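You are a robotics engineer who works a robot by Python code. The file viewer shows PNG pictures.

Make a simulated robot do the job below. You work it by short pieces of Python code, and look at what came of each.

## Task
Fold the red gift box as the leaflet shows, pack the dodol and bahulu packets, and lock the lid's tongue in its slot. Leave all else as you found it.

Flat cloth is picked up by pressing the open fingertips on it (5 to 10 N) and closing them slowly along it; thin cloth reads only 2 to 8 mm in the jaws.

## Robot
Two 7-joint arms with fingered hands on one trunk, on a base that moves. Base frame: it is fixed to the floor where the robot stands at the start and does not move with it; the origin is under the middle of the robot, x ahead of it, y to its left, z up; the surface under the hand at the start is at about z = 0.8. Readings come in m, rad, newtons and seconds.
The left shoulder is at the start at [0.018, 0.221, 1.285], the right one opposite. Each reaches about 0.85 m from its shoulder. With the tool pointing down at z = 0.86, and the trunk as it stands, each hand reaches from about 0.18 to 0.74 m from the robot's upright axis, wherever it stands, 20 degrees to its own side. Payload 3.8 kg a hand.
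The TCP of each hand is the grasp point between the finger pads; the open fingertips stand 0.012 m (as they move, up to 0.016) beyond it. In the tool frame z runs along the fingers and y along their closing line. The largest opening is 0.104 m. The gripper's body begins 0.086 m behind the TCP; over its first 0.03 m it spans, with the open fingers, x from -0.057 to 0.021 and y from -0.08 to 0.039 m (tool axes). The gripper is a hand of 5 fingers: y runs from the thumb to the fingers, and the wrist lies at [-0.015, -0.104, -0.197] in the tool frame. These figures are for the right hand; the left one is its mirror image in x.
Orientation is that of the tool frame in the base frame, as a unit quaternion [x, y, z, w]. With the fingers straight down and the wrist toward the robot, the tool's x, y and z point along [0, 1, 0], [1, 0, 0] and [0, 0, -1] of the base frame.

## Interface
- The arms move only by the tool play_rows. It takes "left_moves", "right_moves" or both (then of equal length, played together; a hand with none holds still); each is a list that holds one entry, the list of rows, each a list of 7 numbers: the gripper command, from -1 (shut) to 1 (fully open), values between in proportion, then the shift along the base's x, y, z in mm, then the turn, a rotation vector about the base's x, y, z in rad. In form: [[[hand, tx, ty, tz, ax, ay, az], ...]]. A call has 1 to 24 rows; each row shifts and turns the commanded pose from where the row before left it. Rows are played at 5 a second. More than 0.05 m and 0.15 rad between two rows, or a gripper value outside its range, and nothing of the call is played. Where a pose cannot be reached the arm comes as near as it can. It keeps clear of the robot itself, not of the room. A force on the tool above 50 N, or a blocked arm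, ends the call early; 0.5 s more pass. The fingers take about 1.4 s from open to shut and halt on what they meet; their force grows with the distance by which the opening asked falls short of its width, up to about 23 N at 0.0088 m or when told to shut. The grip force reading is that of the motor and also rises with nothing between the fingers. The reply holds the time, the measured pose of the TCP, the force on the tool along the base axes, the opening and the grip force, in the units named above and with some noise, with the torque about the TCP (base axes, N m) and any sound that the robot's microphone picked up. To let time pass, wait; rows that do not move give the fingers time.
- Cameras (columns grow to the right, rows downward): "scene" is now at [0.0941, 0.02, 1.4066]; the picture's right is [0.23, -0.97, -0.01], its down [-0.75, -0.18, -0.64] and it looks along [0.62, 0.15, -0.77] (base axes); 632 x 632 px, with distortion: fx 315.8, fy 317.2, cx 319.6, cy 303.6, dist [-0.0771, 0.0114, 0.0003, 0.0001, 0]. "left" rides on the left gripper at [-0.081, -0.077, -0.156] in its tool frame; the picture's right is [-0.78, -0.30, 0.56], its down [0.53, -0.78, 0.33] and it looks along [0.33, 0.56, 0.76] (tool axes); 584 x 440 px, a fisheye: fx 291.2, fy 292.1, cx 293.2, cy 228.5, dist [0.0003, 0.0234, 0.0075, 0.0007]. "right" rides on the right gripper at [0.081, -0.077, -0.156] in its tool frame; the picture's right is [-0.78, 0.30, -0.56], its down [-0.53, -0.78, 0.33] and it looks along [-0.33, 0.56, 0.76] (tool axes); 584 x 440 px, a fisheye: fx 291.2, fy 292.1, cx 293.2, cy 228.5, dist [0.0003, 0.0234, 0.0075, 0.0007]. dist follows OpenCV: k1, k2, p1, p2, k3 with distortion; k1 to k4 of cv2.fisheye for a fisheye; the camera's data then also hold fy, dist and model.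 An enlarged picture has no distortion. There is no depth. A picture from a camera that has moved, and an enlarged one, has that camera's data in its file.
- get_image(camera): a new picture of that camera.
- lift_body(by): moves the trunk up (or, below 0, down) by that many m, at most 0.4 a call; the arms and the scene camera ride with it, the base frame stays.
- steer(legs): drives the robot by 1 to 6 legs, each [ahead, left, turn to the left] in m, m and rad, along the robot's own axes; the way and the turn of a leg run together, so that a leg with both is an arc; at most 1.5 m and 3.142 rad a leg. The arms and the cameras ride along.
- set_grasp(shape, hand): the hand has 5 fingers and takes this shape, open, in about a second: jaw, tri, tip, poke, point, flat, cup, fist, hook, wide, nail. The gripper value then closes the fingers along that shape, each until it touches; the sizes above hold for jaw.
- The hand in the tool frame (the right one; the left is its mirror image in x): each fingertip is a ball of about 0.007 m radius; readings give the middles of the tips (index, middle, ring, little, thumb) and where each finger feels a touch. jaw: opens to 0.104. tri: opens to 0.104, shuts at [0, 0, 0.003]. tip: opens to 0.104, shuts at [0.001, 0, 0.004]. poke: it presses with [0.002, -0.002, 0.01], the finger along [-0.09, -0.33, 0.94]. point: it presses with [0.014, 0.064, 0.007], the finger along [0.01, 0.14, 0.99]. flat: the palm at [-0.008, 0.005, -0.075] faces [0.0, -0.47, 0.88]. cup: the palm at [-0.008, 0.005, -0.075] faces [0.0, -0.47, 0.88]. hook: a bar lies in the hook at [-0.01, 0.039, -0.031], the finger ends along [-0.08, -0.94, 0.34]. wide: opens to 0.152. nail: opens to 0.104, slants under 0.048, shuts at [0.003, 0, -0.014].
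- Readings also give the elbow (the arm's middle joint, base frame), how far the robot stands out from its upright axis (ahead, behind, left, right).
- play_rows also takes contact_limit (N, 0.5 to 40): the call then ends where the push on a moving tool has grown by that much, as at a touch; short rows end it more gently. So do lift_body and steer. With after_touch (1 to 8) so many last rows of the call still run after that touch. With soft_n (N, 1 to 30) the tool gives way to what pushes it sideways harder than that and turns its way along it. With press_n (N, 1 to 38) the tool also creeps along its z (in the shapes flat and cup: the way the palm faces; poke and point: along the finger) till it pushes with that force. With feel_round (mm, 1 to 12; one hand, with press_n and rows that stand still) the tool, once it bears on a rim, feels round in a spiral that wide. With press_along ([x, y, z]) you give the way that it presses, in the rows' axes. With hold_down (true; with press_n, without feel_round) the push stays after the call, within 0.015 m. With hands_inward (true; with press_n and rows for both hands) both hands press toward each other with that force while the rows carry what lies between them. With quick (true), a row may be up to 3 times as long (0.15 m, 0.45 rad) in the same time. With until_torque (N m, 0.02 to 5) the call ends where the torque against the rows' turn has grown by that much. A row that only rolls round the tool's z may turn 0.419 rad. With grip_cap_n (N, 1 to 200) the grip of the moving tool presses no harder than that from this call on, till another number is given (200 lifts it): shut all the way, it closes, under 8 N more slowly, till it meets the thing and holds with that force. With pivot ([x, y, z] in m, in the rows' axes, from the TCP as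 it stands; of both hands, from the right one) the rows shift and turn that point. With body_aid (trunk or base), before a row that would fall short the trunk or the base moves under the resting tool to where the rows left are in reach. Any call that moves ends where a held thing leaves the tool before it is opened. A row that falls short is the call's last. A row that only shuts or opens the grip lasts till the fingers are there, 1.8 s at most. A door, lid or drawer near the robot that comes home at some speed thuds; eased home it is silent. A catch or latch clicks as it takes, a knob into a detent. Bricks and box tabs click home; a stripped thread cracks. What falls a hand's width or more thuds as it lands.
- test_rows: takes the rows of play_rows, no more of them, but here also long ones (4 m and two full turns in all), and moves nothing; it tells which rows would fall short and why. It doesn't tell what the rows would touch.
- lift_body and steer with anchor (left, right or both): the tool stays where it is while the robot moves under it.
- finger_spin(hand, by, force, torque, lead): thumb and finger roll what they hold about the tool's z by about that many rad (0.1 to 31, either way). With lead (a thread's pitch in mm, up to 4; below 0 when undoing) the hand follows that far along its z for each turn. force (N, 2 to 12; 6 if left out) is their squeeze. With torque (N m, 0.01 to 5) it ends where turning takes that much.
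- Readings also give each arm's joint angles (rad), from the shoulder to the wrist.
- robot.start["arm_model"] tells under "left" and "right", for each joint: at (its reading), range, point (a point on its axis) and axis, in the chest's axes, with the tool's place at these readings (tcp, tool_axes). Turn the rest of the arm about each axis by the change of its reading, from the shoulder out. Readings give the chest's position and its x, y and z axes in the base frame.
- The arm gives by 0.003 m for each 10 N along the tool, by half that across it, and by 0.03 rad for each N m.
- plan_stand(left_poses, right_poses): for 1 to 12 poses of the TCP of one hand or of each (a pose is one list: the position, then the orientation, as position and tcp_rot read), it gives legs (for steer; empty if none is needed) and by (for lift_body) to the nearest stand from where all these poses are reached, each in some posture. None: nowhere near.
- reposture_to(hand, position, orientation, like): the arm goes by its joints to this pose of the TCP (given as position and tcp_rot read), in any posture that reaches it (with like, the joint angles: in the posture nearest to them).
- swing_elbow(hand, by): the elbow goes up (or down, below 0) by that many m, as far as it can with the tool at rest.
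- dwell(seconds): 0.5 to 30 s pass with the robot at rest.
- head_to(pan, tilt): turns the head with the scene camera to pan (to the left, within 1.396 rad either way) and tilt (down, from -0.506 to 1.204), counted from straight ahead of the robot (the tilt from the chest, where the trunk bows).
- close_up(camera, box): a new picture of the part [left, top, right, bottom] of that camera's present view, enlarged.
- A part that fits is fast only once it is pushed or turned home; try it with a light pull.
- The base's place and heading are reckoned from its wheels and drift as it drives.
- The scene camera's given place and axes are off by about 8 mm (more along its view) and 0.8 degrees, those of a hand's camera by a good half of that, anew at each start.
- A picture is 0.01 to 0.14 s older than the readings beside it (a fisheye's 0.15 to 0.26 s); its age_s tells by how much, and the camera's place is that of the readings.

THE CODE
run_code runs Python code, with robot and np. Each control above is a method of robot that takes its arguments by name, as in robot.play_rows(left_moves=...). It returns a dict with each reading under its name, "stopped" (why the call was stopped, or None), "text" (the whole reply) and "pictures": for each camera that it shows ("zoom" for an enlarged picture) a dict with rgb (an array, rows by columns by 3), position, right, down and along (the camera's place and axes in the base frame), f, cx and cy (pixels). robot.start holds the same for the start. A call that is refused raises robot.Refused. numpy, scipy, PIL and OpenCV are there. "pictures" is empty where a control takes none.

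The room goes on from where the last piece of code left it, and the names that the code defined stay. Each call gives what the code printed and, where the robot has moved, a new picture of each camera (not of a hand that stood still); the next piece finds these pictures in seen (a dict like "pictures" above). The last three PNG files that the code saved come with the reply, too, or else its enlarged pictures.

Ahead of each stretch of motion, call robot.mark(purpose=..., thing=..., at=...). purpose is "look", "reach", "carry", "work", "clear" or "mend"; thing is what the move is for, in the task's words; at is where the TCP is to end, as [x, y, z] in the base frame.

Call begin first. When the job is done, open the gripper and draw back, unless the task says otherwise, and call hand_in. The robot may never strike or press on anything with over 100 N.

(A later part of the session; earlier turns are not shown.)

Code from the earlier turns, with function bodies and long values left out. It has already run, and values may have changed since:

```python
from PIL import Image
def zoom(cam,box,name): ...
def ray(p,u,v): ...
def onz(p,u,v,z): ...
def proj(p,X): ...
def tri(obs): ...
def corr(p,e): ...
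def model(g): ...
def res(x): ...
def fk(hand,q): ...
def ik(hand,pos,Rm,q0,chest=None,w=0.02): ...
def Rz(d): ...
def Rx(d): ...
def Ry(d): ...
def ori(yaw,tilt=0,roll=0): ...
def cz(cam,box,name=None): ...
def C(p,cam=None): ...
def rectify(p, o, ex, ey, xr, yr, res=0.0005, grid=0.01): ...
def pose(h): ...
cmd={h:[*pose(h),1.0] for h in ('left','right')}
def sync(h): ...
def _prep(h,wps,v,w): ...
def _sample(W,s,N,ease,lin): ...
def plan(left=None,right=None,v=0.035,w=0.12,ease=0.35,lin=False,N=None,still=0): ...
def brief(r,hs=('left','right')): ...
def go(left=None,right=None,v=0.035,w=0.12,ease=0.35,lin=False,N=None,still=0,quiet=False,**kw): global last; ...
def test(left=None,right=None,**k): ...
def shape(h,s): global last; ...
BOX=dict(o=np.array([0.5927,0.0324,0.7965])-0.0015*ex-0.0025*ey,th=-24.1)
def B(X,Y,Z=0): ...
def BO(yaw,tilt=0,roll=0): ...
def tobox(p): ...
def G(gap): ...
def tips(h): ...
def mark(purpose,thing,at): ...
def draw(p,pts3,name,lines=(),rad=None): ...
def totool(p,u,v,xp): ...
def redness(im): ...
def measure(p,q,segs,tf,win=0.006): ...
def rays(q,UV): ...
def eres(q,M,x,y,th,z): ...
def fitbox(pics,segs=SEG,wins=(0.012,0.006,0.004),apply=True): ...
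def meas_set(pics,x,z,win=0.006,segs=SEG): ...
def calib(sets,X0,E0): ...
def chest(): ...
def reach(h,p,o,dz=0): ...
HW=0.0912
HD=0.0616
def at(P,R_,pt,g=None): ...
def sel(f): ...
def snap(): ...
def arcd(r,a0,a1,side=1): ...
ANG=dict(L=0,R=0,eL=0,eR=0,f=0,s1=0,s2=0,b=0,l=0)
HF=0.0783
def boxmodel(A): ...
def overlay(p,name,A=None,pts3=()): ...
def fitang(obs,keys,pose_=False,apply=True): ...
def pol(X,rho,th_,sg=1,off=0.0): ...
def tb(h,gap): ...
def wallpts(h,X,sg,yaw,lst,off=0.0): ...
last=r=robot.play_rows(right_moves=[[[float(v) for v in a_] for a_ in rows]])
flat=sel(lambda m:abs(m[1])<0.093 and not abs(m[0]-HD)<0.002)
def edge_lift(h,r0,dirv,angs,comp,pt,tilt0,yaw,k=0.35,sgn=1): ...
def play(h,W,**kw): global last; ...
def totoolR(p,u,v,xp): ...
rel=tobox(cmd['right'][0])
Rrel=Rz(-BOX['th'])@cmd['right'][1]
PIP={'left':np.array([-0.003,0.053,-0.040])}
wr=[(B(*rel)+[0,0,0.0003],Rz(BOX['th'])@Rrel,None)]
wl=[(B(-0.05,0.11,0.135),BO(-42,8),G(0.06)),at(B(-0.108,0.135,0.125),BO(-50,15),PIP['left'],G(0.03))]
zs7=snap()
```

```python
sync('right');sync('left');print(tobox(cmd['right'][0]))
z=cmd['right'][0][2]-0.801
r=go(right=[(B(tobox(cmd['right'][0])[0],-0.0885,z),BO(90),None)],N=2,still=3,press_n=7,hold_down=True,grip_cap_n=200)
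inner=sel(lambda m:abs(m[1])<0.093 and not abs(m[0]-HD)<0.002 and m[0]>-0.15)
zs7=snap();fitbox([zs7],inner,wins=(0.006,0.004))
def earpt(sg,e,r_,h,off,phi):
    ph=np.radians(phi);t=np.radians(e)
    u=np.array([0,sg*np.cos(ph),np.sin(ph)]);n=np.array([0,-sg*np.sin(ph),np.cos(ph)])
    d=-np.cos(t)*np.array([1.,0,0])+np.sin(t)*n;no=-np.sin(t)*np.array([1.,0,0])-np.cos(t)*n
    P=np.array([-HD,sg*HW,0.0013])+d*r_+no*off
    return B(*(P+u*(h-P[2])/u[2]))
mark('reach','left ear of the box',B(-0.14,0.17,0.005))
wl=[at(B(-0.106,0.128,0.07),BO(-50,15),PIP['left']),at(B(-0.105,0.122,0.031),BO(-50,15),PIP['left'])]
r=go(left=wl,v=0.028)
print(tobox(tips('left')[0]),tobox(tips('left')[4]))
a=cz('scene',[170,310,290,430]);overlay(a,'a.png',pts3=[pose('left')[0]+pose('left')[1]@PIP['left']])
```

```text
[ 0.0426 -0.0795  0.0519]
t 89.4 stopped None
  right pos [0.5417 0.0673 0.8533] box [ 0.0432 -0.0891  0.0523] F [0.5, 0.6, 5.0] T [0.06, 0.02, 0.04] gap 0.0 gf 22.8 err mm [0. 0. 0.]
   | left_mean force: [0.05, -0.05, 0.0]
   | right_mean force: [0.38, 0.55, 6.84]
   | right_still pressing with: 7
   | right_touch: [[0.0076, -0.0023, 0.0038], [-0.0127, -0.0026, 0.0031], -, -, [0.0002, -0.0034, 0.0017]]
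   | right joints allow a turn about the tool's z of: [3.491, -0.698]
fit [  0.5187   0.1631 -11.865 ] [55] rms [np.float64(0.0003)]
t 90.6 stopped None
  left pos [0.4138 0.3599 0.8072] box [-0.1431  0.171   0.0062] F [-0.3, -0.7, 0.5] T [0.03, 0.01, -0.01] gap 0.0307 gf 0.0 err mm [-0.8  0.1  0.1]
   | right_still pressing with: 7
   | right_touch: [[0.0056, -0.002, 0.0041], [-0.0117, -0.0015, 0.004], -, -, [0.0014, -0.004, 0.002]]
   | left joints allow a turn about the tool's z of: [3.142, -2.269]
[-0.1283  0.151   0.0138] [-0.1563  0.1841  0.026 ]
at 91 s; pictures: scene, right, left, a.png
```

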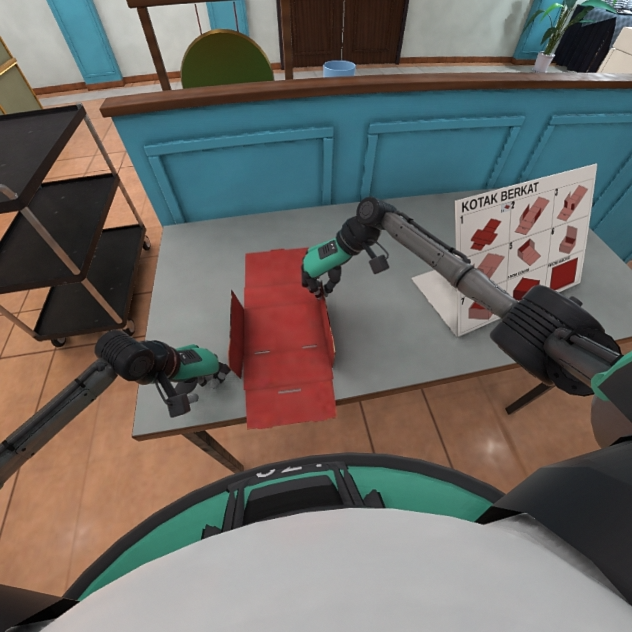

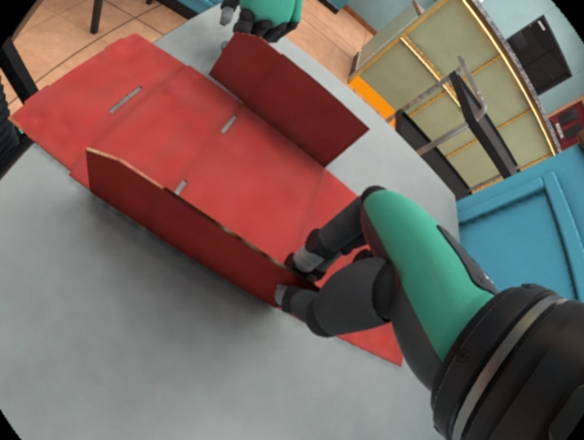

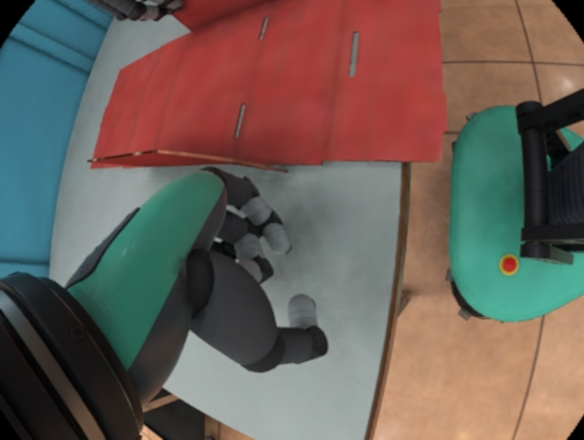

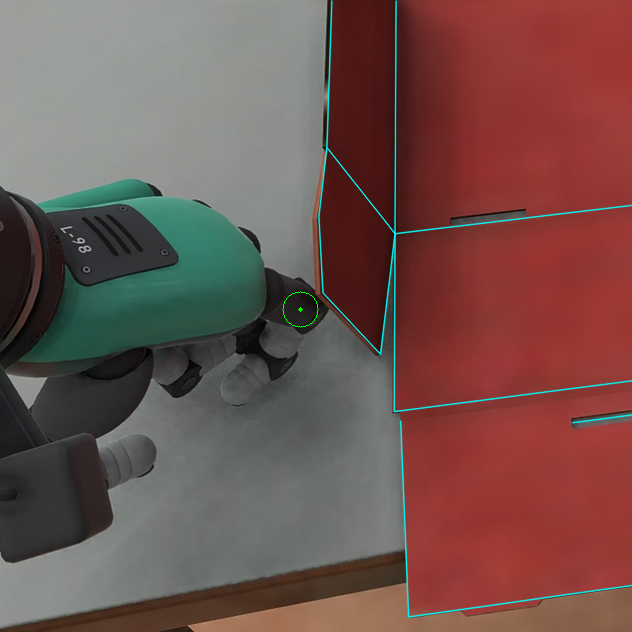

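```python
sync('left');mark('work','left ear of the box',B(-0.10,0.035,0.006))
def earL(e,yaw,r_=0.042,phi=81): return at(earpt(1,e,r_,0.032,0.012,phi),BO(yaw,15),PIP['left'])
wl=[earL(0,-48),earL(25,-38,phi=84),earL(50,-25,phi=84),earL(75,-12),earL(95,0)]
wl2=[earL(112,10),earL(130,20)]
test(wl+wl2,v=0.014)
r=go(left=wl,v=0.014)
a=cz('scene',[190,290,310,410],'a.png')
b=cz('right',[120,0,320,200],'b.png')
```

```text
every row is in reach
left fingertips at the last pose, as now bent (base frame): [[0.452, 0.221, 0.816], [0.435, 0.23, 0.855], [0.431, 0.246, 0.863], [0.431, 0.257, 0.87], [0.41, 0.215, 0.829]]
t 93.2 stopped None
  left pos [0.4022 0.2449 0.8099] box [-0.1308  0.0561  0.0089] F [-0.9, 2.6, 1.5] T [-0.03, -0.12, 0.07] gap 0.0299 gf 0.0 err mm [0.7 0.3 1.8]
   | left_touch: [[-0.0051, 0.0389, -0.0149], -, -, -, -]
   | right_still pressing with: 7
   | right_touch: [[0.0054, -0.0036, 0.0032], [-0.0143, -0.0004, 0.0034], [-0.0207, 0.0001, -0.0003], -, [-0.0011, -0.0047, 0.0034]]
   | left joints allow a turn about the tool's z of: [3.665, -1.222]
at 93 s; pictures: scene, right, left, a.png, b.png
```

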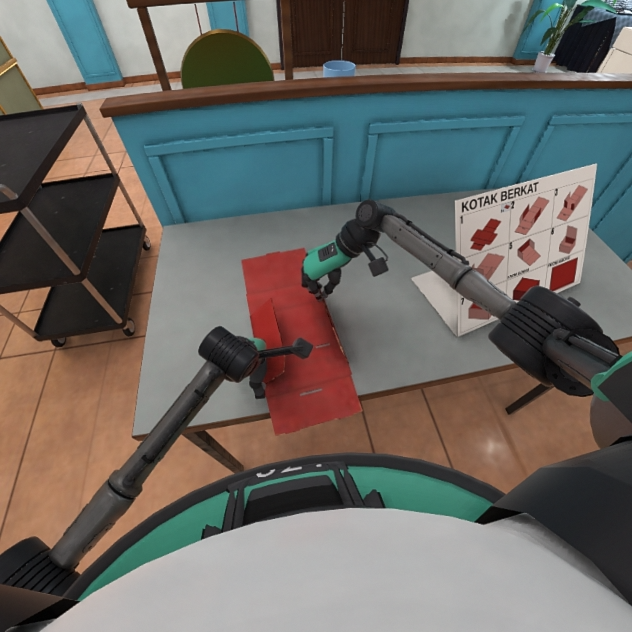

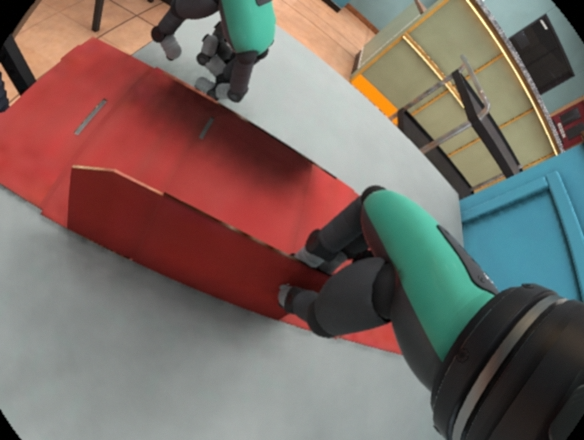

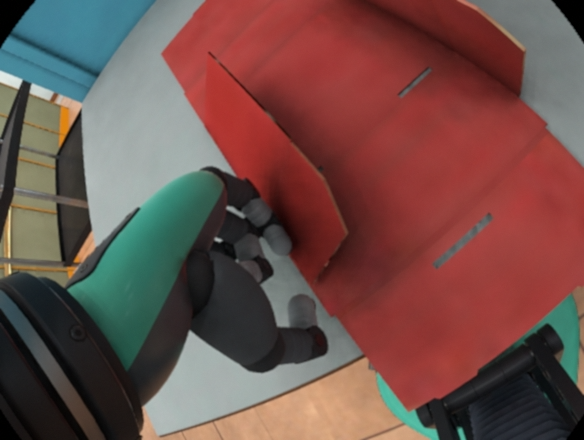

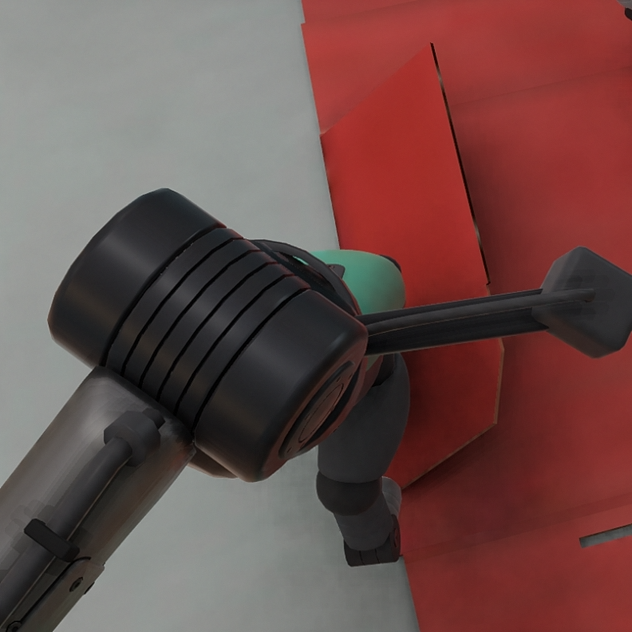

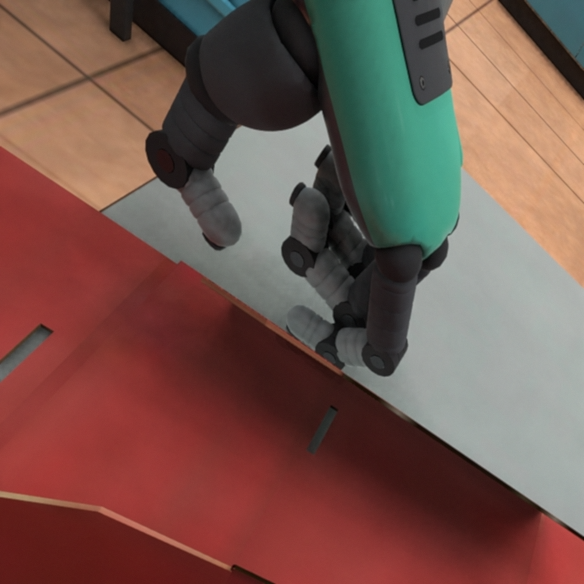

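```python
mark('mend','left ear of the box',B(-0.14,0.12,0.11))
wl=[at(B(-0.088,0.085,0.034),BO(-8,15),PIP['left']),at(B(-0.10,0.115,0.06),BO(-25,12),PIP['left']),(B(-0.135,0.135,0.10),BO(-40,6),G(0.06))]
r=go(left=wl,v=0.025)
zs7=snap();Image.fromarray(zs7['rgb']).save('a.png')
```

```text
t 96.1 stopped None
  left pos [0.4167 0.321  0.9021] box [-0.1323  0.1335  0.1011] F [0.1, 0.3, 0.0] T [0.03, 0.0, -0.02] gap 0.0602 gf 0.0 err mm [ 2.4 -2.   1.1]
   | right_still pressing with: 7
   | right_touch: [[0.0053, -0.0028, 0.0019], [-0.012, -0.0007, 0.0024], -, -, [0.0002, -0.0044, 0.0032]]
   | left joints allow a turn about the tool's z of: [3.491, -1.745]
at 96 s; pictures: scene, left, a.png
```

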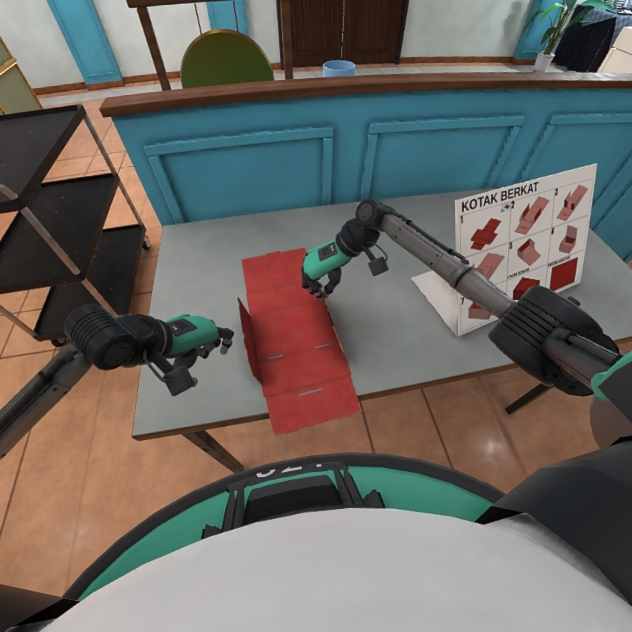

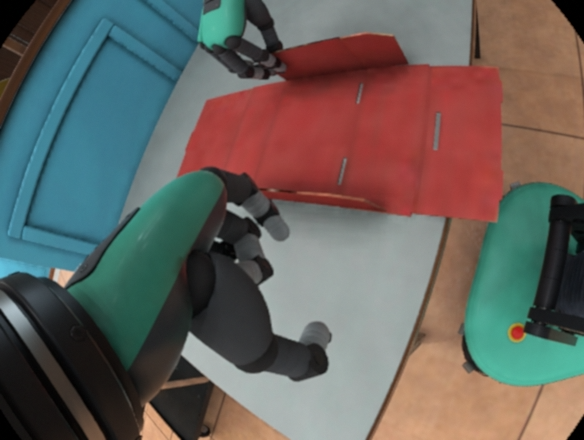

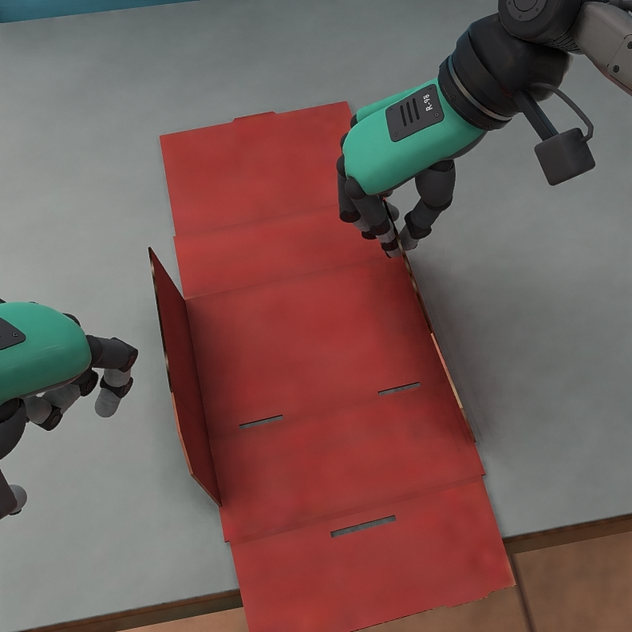

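```python
fitang([(zs7,{'bbL':(185,298),'ftL':(225,542),'ftR':(485,475),'lidL':(160,136),'lidR':(346,101),'btL':(174,236),'tbL':(150,247),'e1L':(191,474),'e0L':(220,506),'tfL':(171,393)})],['L','eL'],pose_=True)
fitbox([zs7],inner,wins=(0.005,0.004))
sync('right');sync('left');c=tobox(cmd['right'][0]);print(c)
r=go(right=[(B(c[0],-0.0912,c[2]),BO(90),None)],N=3,still=3,press_n=13,hold_down=True)
IX=np.array([-0.0006,0.0576,0.0032])
oL=BO(-50,5)
mark('reach','right ear of the box',B(-0.135,-0.065,0.06))
wl=[at(B(-0.125,0.0,0.125),BO(-46,5),IX,G(0.09)),at(B(-0.105,-0.108,0.11),oL,IX,1.0),at(B(-0.103,-0.114,0.058),oL,IX,1.0)]
test(wl)
fitbox([snap()],inner,wins=(0.005,0.004))
wl=[at(B(-0.125,0.0,0.125),BO(-46,5),IX,G(0.09)),at(B(-0.105,-0.108,0.11),oL,IX,1.0),at(B(-0.103,-0.114,0.058),oL,IX,1.0)]
r=go(left=wl,v=0.03)
print(tobox(tips('left')[0]),tobox(tips('left')[1]),tobox(tips('left')[4]))
a=cz('right',[20,60,220,260],'a.png');b=cz('left',[200,130,400,330],'b.png')
```

```text
{'L': np.float64(80.3), 'eL': np.float64(0.9)} [ 0.5055  0.1441 -4.4616] res mm [2.2 0.7 0.6 0.8 1.9 0.7 0.6 0.  0.4 1.1]
fit [ 0.506   0.1444 -4.3932] [56] rms [np.float64(0.0003)]
[ 0.0425 -0.074   0.046 ]
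t 97.5 stopped None
  right pos [0.542  0.0516 0.8486] box [ 0.043  -0.0898  0.0476] F [0.0, 0.7, 13.1] T [0.04, 0.05, 0.04] gap 0.0 gf 23.0 err mm [0. 0. 0.]
   | left_mean force: [0.28, 0.12, 0.14]
   | right_mean force: [0.3, 0.25, 12.72]
   | right_still pressing with: 13
   | right_touch: [[0.0055, -0.003, 0.0043], [-0.0109, -0.0028, 0.0043], -, -, [0.0011, -0.005, 0.0019]]
   | right joints allow a turn about the tool's z of: [3.665, -0.524]
every row is in reach
left fingertips at the last pose, as now bent (base frame): [[0.382, 0.056, 0.868], [0.369, 0.091, 0.914], [0.38, 0.103, 0.922], [0.389, 0.109, 0.929], [0.339, 0.117, 0.876]]
fit [ 0.506   0.1445 -4.3875] [62] rms [np.float64(0.0004)]
t 100.2 stopped None
  left pos [0.3602 0.0873 0.8658] box [-0.141  -0.0682  0.0648] F [1.0, -1.2, 0.0] T [-0.01, 0.01, 0.03] gap 0.0985 gf 0.0 err mm [-1.7  1.8 -1.4]
   | right_still pressing with: 13
   | right_touch: [[0.0061, -0.0034, 0.004], [-0.0116, -0.0032, 0.0025], -, -, [0.0009, -0.0045, 0.0022]]
   | left joints allow a turn about the tool's z of: [2.443, -1.047]
[-0.1051 -0.1113  0.056 ] [-0.1329 -0.0634  0.1124] [-0.1792 -0.0221  0.0696]
at 100 s; pictures: scene, right, left, a.png, b.png
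```

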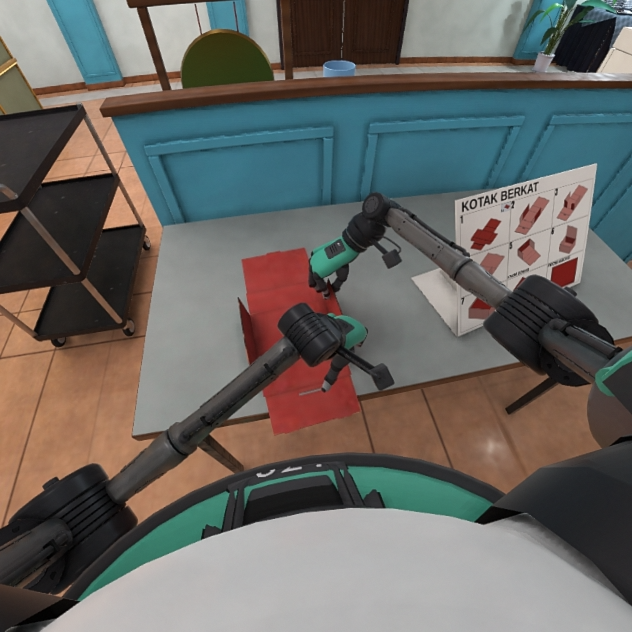

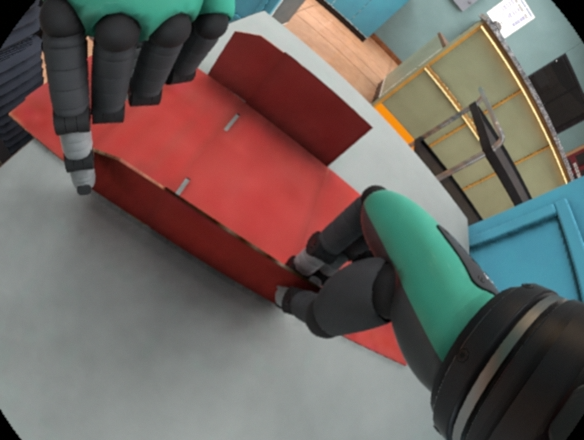

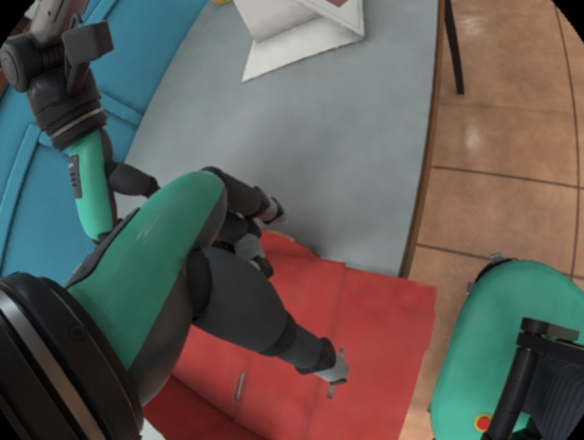

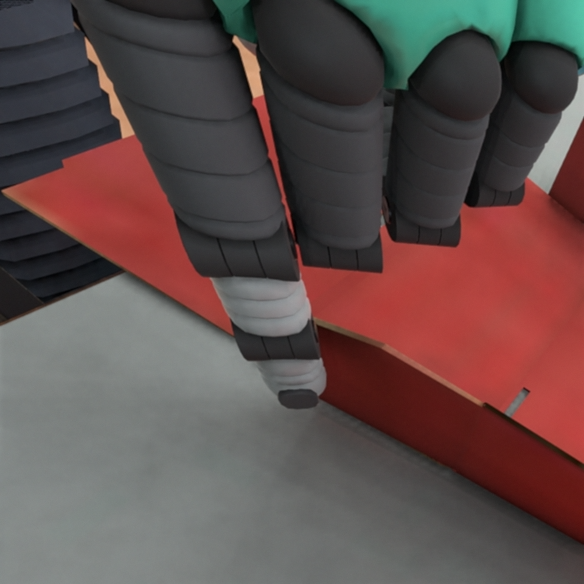

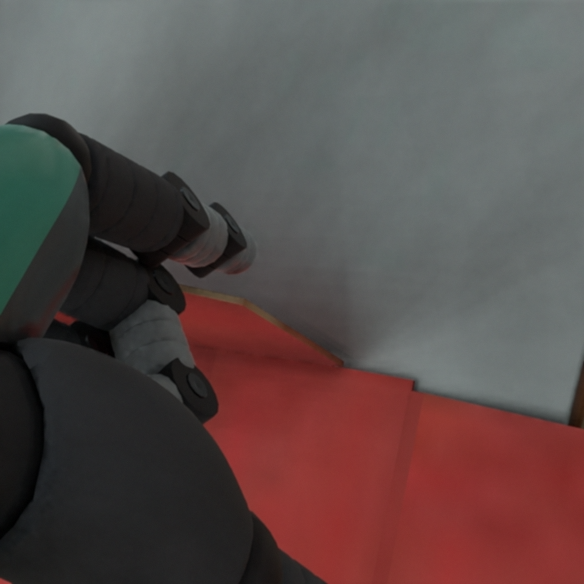

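```python
sync('left');mark('work','right ear of the box',B(-0.085,-0.01,0.06))
def earR(e,r_=0.040,h=0.054,yaw=-50): return at(earpt(-1,e,r_,h,0.0085,88.5),BO(yaw,5),IX)
r=go(left=[earR(0),earR(18),earR(36),earR(54),earR(70)],v=0.010)
a=cz('right',[40,40,280,280],'a.png')
fitbox([snap()],inner,wins=(0.008,0.004),apply=False)
```

```text
t 102.2 stopped None
  left pos [0.3856 0.1392 0.8635] box [-0.1197 -0.0145  0.0625] F [-0.3, -0.1, -0.3] T [-0.03, 0.02, -0.02] gap 0.0989 gf 0.1 err mm [-0.2 -0.7  0.3]
   | left_touch: [[0.0045, 0.0635, 0.0033], -, -, -, -]
   | right_still pressing with: 13
   | right_touch: [[0.0043, -0.002, 0.0048], [-0.0093, -0.0018, 0.0035], -, -, [0.0012, -0.0051, 0.0019]]
   | left joints allow a turn about the tool's z of: [3.316, -1.396]
fit [ 0.5062  0.1445 -4.4844] [57] rms [np.float64(0.0004)]
at 102 s; pictures: scene, left, a.png
```

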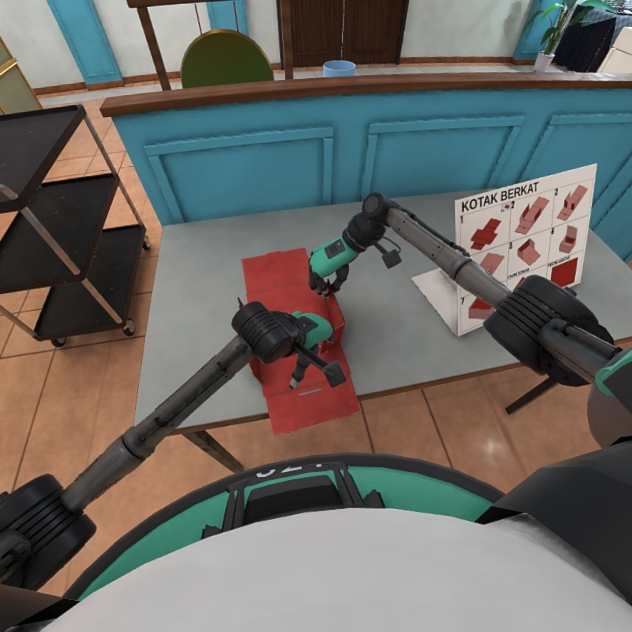

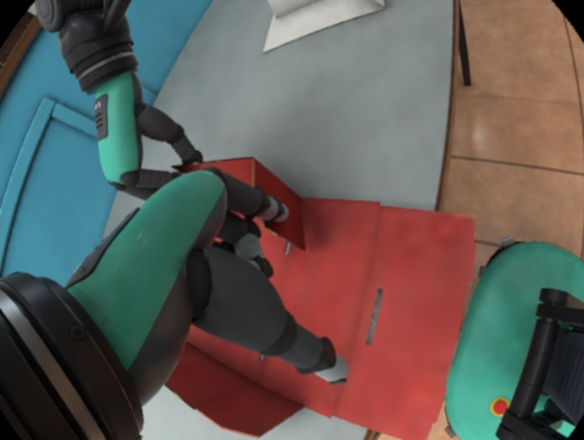

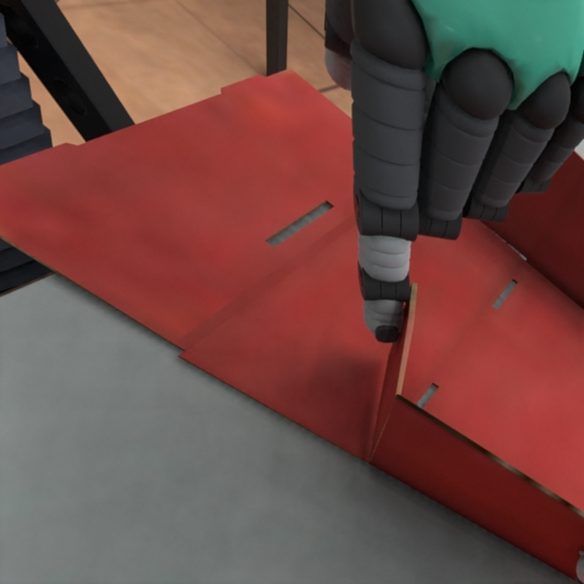

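```python
r=go(left=[earR(88),earR(106),earR(122),earR(136)],v=0.010,still=2)
a=cz('right',[100,60,340,300],'a.png')
r=go(left=[earR(115),earR(92),earR(70,0.043),earR(55,0.05)],v=0.014)
b=cz('right',[40,40,280,280],'b.png');c=cz('left',[200,130,400,330],'c.png')
```

```text
t 104.3 stopped None
  left pos [0.4294 0.135  0.8644] box [-0.0757 -0.0153  0.0634] F [-0.4, 0.8, 0.3] T [-0.04, -0.03, -0.04] gap 0.0935 gf 0.0 err mm [-0.8 -0.7  1.2]
   | left_mean force: [-0.49, 0.95, -0.05]
   | left_touch: [[0.0015, 0.0659, 0.0016], -, -, -, -]
   | right_mean force: [0.59, -0.47, 12.49]
   | right_still pressing with: 13
   | right_touch: [[0.0068, -0.0029, 0.0037], [-0.0081, -0.0029, 0.0043], -, -, [0.0015, -0.005, 0.0019]]
   | left joints allow a turn about the tool's z of: [2.443, -1.396]
t 106.3 stopped None
  left pos [0.3727 0.1412 0.8635] box [-0.1327 -0.0135  0.0625] F [0.5, 0.2, 0.0] T [-0.04, 0.01, 0.04] gap 0.096 gf 0.0 err mm [ 0.7 -1.2  0.3]
   | right_still pressing with: 13
   | right_touch: [[0.0062, -0.0033, 0.0046], [-0.0117, -0.0036, 0.0034], -, -, [0.0006, -0.0043, 0.0025]]
   | left joints allow a turn about the tool's z of: [3.491, -1.396]
at 107 s; pictures: scene, left, a.png, b.png, c.png
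```

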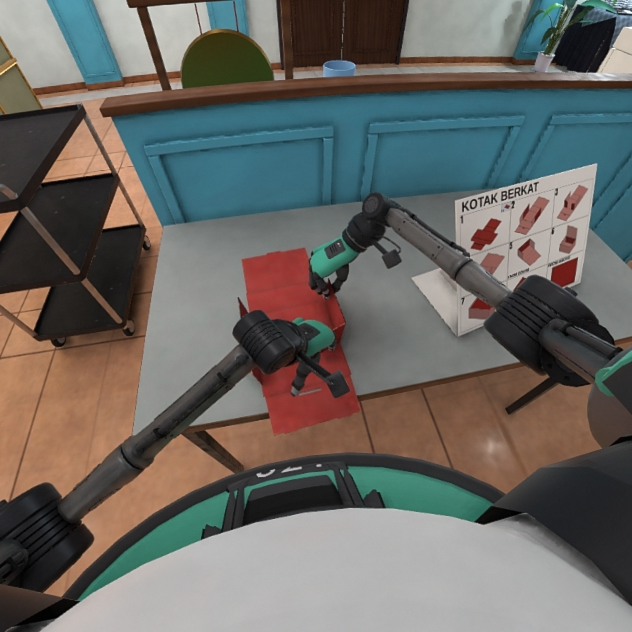

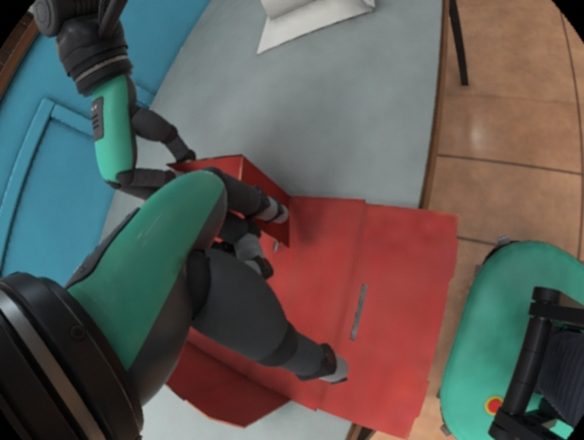

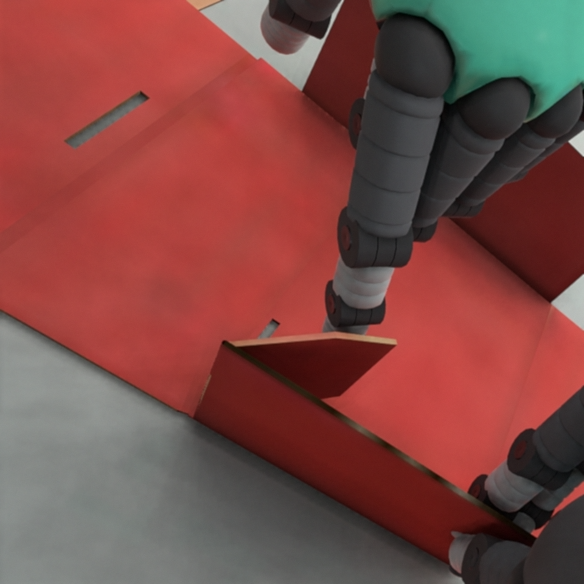

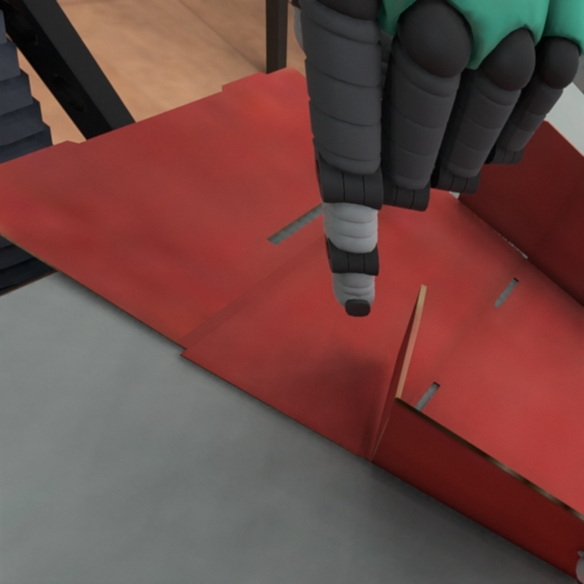

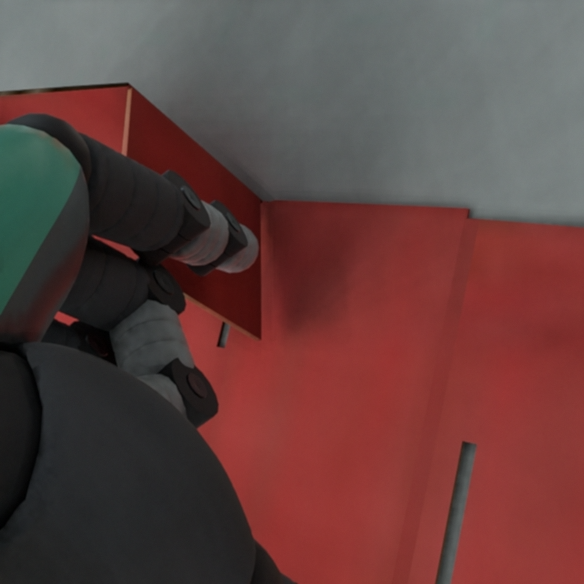

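```python
fitang([(b,{'tfR':(398,400),'e1R':(423,286),'e2R':(414,326)}),(c,{'tfR':(130,86),'e0R':(260,339)})],['R','eR'])
fitbox([snap()],inner,wins=(0.005,0.004))
sync('left');sync('right');mark('reach','left side wall of the box',B(0.043,0.091,0.052))
c0=tobox(cmd['right'][0])
wl=[(B(-0.125,0.0,0.115),BO(-55,3),None),(B(-0.04,0.085,0.125),BO(-75),None),(B(0.04,0.098,0.11),BO(-89),None)]
wr=[(B(c0[0],-0.094,c0[2]+0.004),None,G(0.04)),(B(c0[0]-0.005,-0.096,0.10),None,G(0.06)),(B(-0.01,-0.095,0.125),BO(72,2),G(0.08))]
test(wl,wr)
r=go(wl,wr,v=0.03)
shape('left','jaw');shape('right','nail')
IXR=np.array([0.0006,0.0576,0.0032]);oR=BO(50,5)
wl=[(B(0.043,0.097,0.088),BO(-90),G(0.07)),(B(0.043,0.094,0.054),BO(-90),G(0.04))]
wr=[at(B(-0.06,0.0,0.125),BO(56,4),IXR,G(0.1)),at(B(-0.105,0.095,0.112),oR,IXR,1.0)]
test(wl,wr)
r=go(wl,wr,v=0.03)
r=go(left=[(B(0.043,0.0915,0.054),BO(-90),-1)],N=3,still=3)
print(last['left_fingertips'])
```

```text
{'R': np.float64(84.1), 'eR': np.float64(71.7)} [] res mm [3.1 2.1 2.5 1.9 2.4]
fit [ 0.5061  0.1445 -4.4971] [61] rms [np.float64(0.0003)]
every row is in reach
left fingertips at the last pose, as now bent (base frame): [[0.55, 0.182, 0.908], [0.563, 0.242, 0.958], [0.579, 0.245, 0.966], [0.59, 0.245, 0.973], [0.557, 0.299, 0.91]]
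right fingertips at the last pose, as now bent (base frame): [[0.481, 0.052, 0.916], [0.499, 0.046, 0.917], [0.511, 0.038, 0.92], [0.526, 0.035, 0.932], [0.482, 0.04, 0.917]]
t 112.0 stopped None
  left pos [0.554  0.2402 0.9104] box [0.0402 0.0992 0.1094] F [0.1, 0.2, -0.1] T [-0.02, 0.01, 0.01] gap 0.096 gf 0.1 err mm [ 0.3  1.1 -0.6]
  right pos [0.4877 0.0493 0.9196] box [-0.0109 -0.0964  0.1186] F [0.2, -0.5, -0.5] T [0.0, 0.01, -0.01] gap 0.0815 gf 0.0 err mm [-1.  -1.3 -6.4]
   | left joints allow a turn about the tool's z of: [1.222, -2.793]
   | right joints allow a turn about the tool's z of: [2.618, -2.443]
every row is in reach
left fingertips at the last pose, as now bent (base frame): [[0.546, 0.182, 0.851], [0.562, 0.175, 0.851], [0.579, 0.174, 0.855], [0.595, 0.175, 0.874], [0.561, 0.295, 0.854]]
right fingertips at the last pose, as now bent (base frame): [[0.408, 0.247, 0.908], [0.374, 0.199, 0.961], [0.383, 0.186, 0.966], [0.39, 0.177, 0.973], [0.326, 0.163, 0.919]]
t 116.2 stopped None
  left pos [0.556  0.2351 0.8552] box [0.0426 0.0942 0.0542] F [-0.5, 0.4, 0.8] T [-0.02, -0.01, 0.0] gap 0.0408 gf 0.1 err mm [-0.4  0.3  0.2]
  right pos [0.3665 0.2051 0.9144] box [-0.144   0.0495  0.1134] F [0.5, 0.2, -0.1] T [-0.05, 0.03, -0.01] gap 0.102 gf 0.0 err mm [-2.8 -1.2 -6.8]
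   | left joints allow a turn about the tool's z of: [0.873, -2.967]
   | right joints allow a turn about the tool's z of: [1.571, -3.491]
t 120.1 stopped None
  left pos [0.5561 0.2325 0.8554] box [0.0429 0.0916 0.0544] F [-0.4, -0.6, 1.2] T [-0.01, 0.03, -0.04] gap 0.0 gf 22.8 err mm [-0.1  0.1  0.4]
   | left_mean force: [-0.06, 0.12, -0.17]
   | left_touch: [[-0.0029, 0.0014, 0.0038], [0.0122, 0.002, 0.0035], -, -, [0.0009, 0.0003, 0.0022]]
   | right_mean force: [-0.03, 0.01, -0.11]
   | left joints allow a turn about the tool's z of: [0.873, -2.967]
[[-0.0028, 0.0057, 0.0026], [0.0133, 0.0061, 0.0039], [0.027, 0.0025, 0.001], [0.0427, 0.0033, -0.0111], [0.0011, -0.0049, 0.0016]]
at 120 s; pictures: scene, right, left, 204_zoom.png
```

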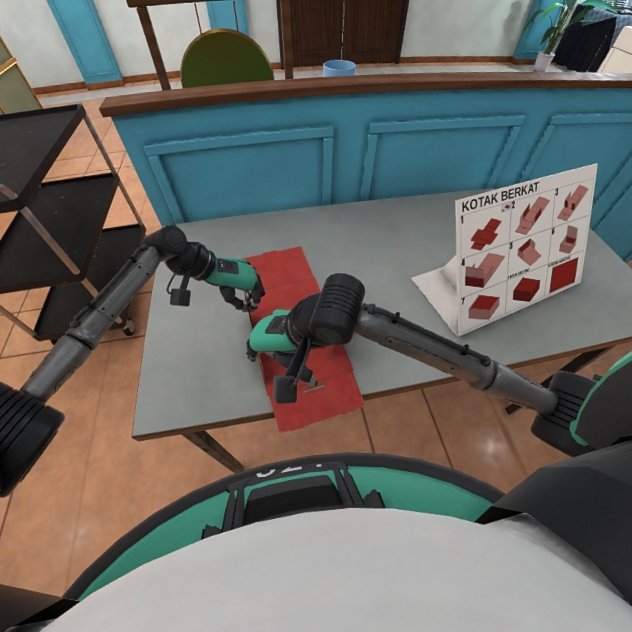

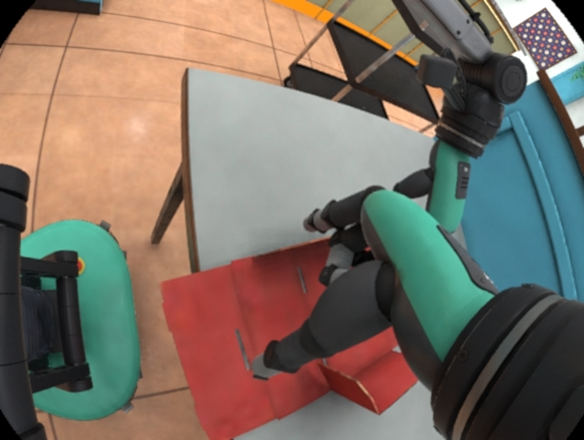

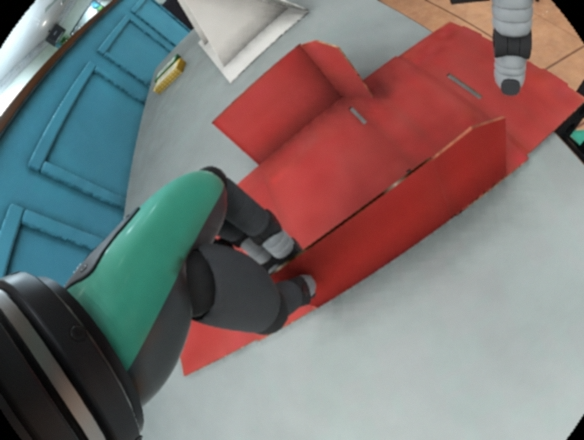

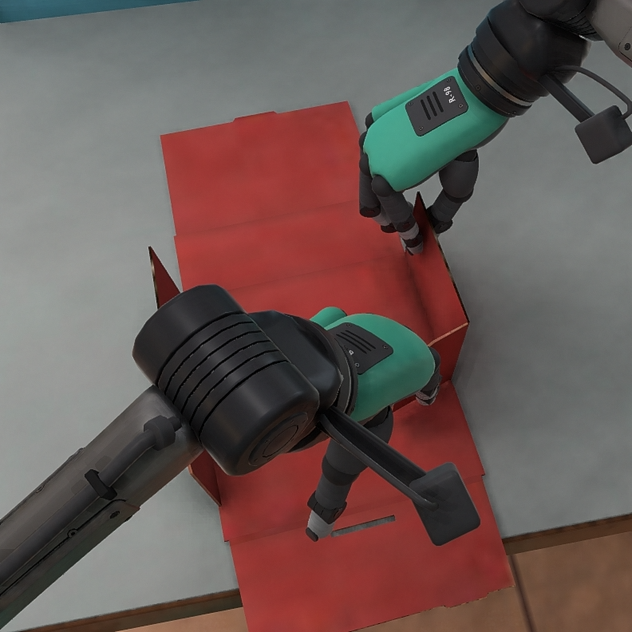

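```python
inner2=sel(lambda m:abs(m[1])<0.093 and not abs(m[0]-HD)<0.002)
zs7=cz('scene',[200,230,420,450]);fitbox([zs7],inner2,wins=(0.012,0.006,0.004))
sync('left');sync('right');c0=tobox(cmd['left'][0]);print(c0)
r=go(left=[(B(c0[0],0.094,c0[2]),BO(-90),None)],N=2,still=4,press_n=13,hold_down=True)
zs7=cz('scene',[200,230,420,450]);fitbox([zs7],inner2,wins=(0.006,0.004))
mark('reach','left ear of the box',B(-0.14,0.068,0.063))
oR=BO(50,5)
r=go(right=[at(B(-0.104,0.113,0.095),oR,IXR),at(B(-0.103,0.114,0.056),oR,IXR)],v=0.02)
print(tobox(tips('right')[0]))
a=cz('left',[380,30,584,234],'a.png');b=cz('right',[200,150,400,350],'b.png')
```

```text
fit [ 0.5107  0.1428 -1.8957] [66] rms [np.float64(0.0003)]
[0.0424 0.0912 0.0544]
t 121.5 stopped None
  left pos [0.555  0.2334 0.8547] box [0.0412 0.092  0.0537] F [-1.8, -0.6, 12.8] T [-0.04, -0.01, -0.01] gap 0.0 gf 22.8 err mm [0. 0. 0.]
   | left_mean force: [-1.22, -0.9, 13.26]
   | left_still pressing with: 13
   | left_touch: [[-0.0037, 0.0017, 0.0033], [0.0117, 0.0021, 0.0031], -, -, [0.0012, -0.0006, 0.0027]]
   | right_mean force: [0.14, -0.28, 0.01]
   | left joints allow a turn about the tool's z of: [0.873, -2.269]
fit [ 0.5107  0.1428 -1.8133] [66] rms [np.float64(0.0003)]
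t 123.3 stopped None
  right pos [0.3748 0.2167 0.8643] box [-0.1381  0.0696  0.0633] F [-0.5, -0.4, -0.4] T [0.0, 0.02, 0.01] gap 0.102 gf 0.0 err mm [ 1.1 -0.3 -0.9]
   | left_still pressing with: 13
   | left_touch: [[-0.0043, 0.0017, 0.0033], [0.0113, 0.0014, 0.0032], -, -, [0.0011, 0.0, 0.0014]]
   | right joints allow a turn about the tool's z of: [1.745, -3.316]
[-0.1018  0.1122  0.0557]
at 123 s; pictures: scene, right, a.png, b.png
```

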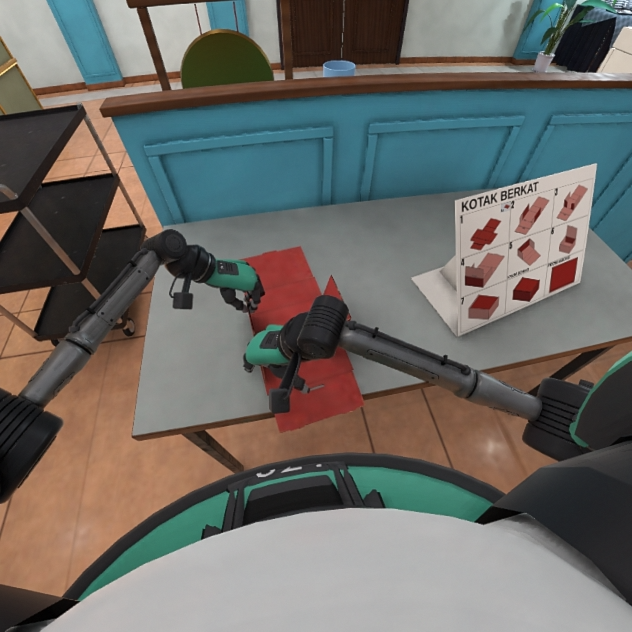

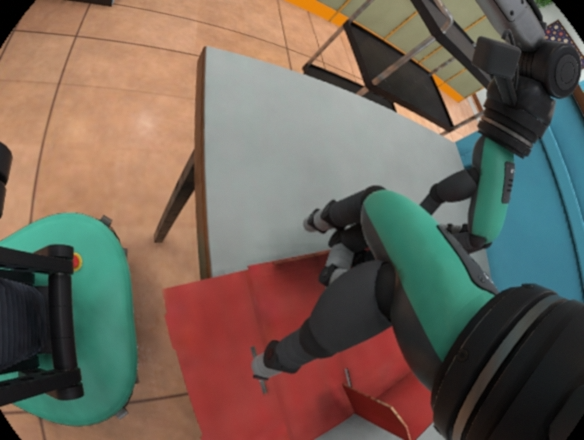

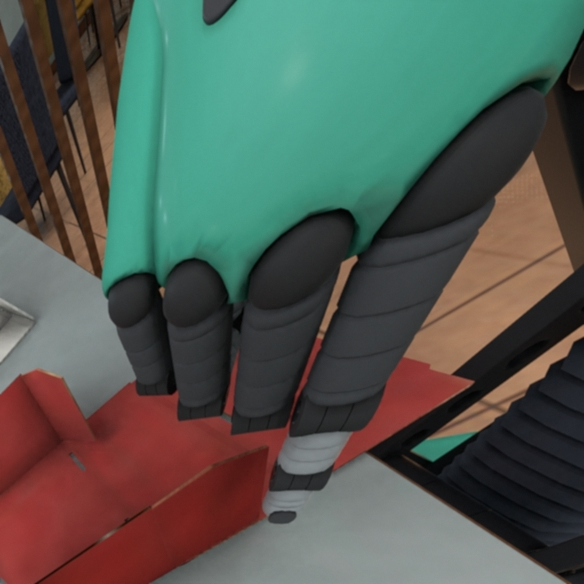

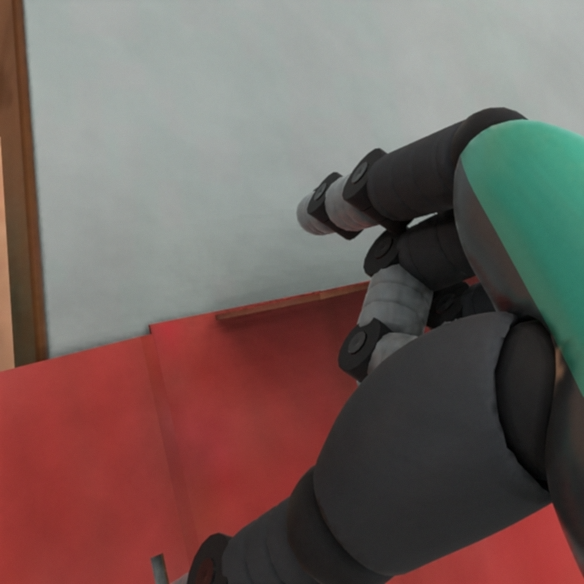

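```python
fitang([(b,{'e1L':(217,318),'e2L':(322,295),'ftL':(150,325)})],['L','eL'],apply=False)
fitang([(a,{'e1L':(268,447),'e2L':(222,462),'e0L':(262,517),'tfL':(113,533)})],['L','eL'],apply=False)
zs7=cz('scene',[215,260,335,380]);ANG['L']=90;ANG['eL']=0;overlay(zs7,'a.png')
print(onz(C(b),150,325,0.8023),B(-HD-HF,HW))
```

```text
{'L': np.float64(95.9), 'eL': np.float64(0.2)} [] res mm [29.  26.3  0.9]
{'L': np.float64(92.7), 'eL': np.float64(-2.6)} [] res mm [ 1.7  5.4  2.8 19.4]
[0.3747 0.2382 0.8023] [0.3737 0.2383 0.801 ]
at 123 s; pictures: a.png
```

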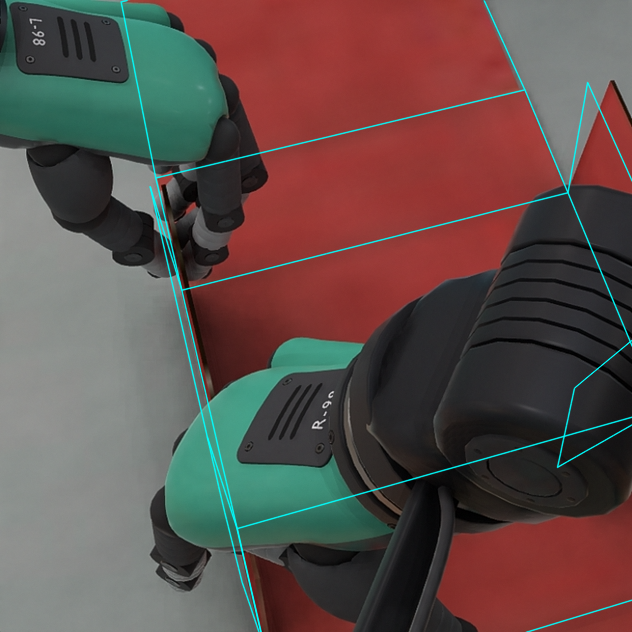

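```python
sync('left');Rb=Rz(BOX['th'])
r=go(left=[(cmd['left'][0]+Rb@[0,0.0065,0],None,None)],N=2,still=2,press_n=13,hold_down=True)
fitbox([cz('scene',[200,230,420,450])],inner2,wins=(0.006,0.004))
sync('right');mark('work','left ear of the box',B(-0.076,0.015,0.063))
def earL2(e,r_=0.040,h=0.054,yaw=50): return at(earpt(1,e,r_,h,0.0085,88),BO(yaw,5),IXR)
r=go(right=[earL2(0),earL2(18),earL2(36),earL2(54),earL2(70)],v=0.010)
a=cz('left',[300,30,540,270],'a.png')
```

```text
t 124.2 stopped None
  left pos [0.5551 0.2402 0.8541] box [0.0413 0.0988 0.0531] F [-2.3, -0.4, 12.0] T [-0.04, 0.01, -0.03] gap 0.0 gf 23.2 err mm [0. 0. 0.]
   | left_mean force: [-1.93, -0.36, 13.33]
   | left_still pressing with: 13
   | left_touch: [[-0.0043, 0.0013, 0.0041], [0.0123, 0.0016, 0.0037], -, -, [0.0011, -0.0013, 0.0017]]
   | right_mean force: [0.21, 0.28, -0.58]
   | left joints allow a turn about the tool's z of: [0.873, -2.793]
fit [ 0.5107  0.1427 -1.7536] [63] rms [np.float64(0.0003)]
t 126.1 stopped None
  right pos [0.3907 0.1616 0.865 ] box [-0.1205  0.0152  0.064 ] F [0.2, -0.3, -0.3] T [-0.01, 0.03, 0.03] gap 0.1041 gf 0.1 err mm [-1.   1.   1.8]
   | left_still pressing with: 13
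   | left_touch: [[-0.0037, 0.0018, 0.0038], [0.0132, 0.0008, 0.0032], -, -, [0.0008, -0.0012, 0.001]]
   | right_touch: [[-0.0048, 0.0638, 0.0034], -, -, -, -]
   | right joints allow a turn about the tool's z of: [1.92, -3.316]
at 126 s; pictures: scene, right, left, a.png
```

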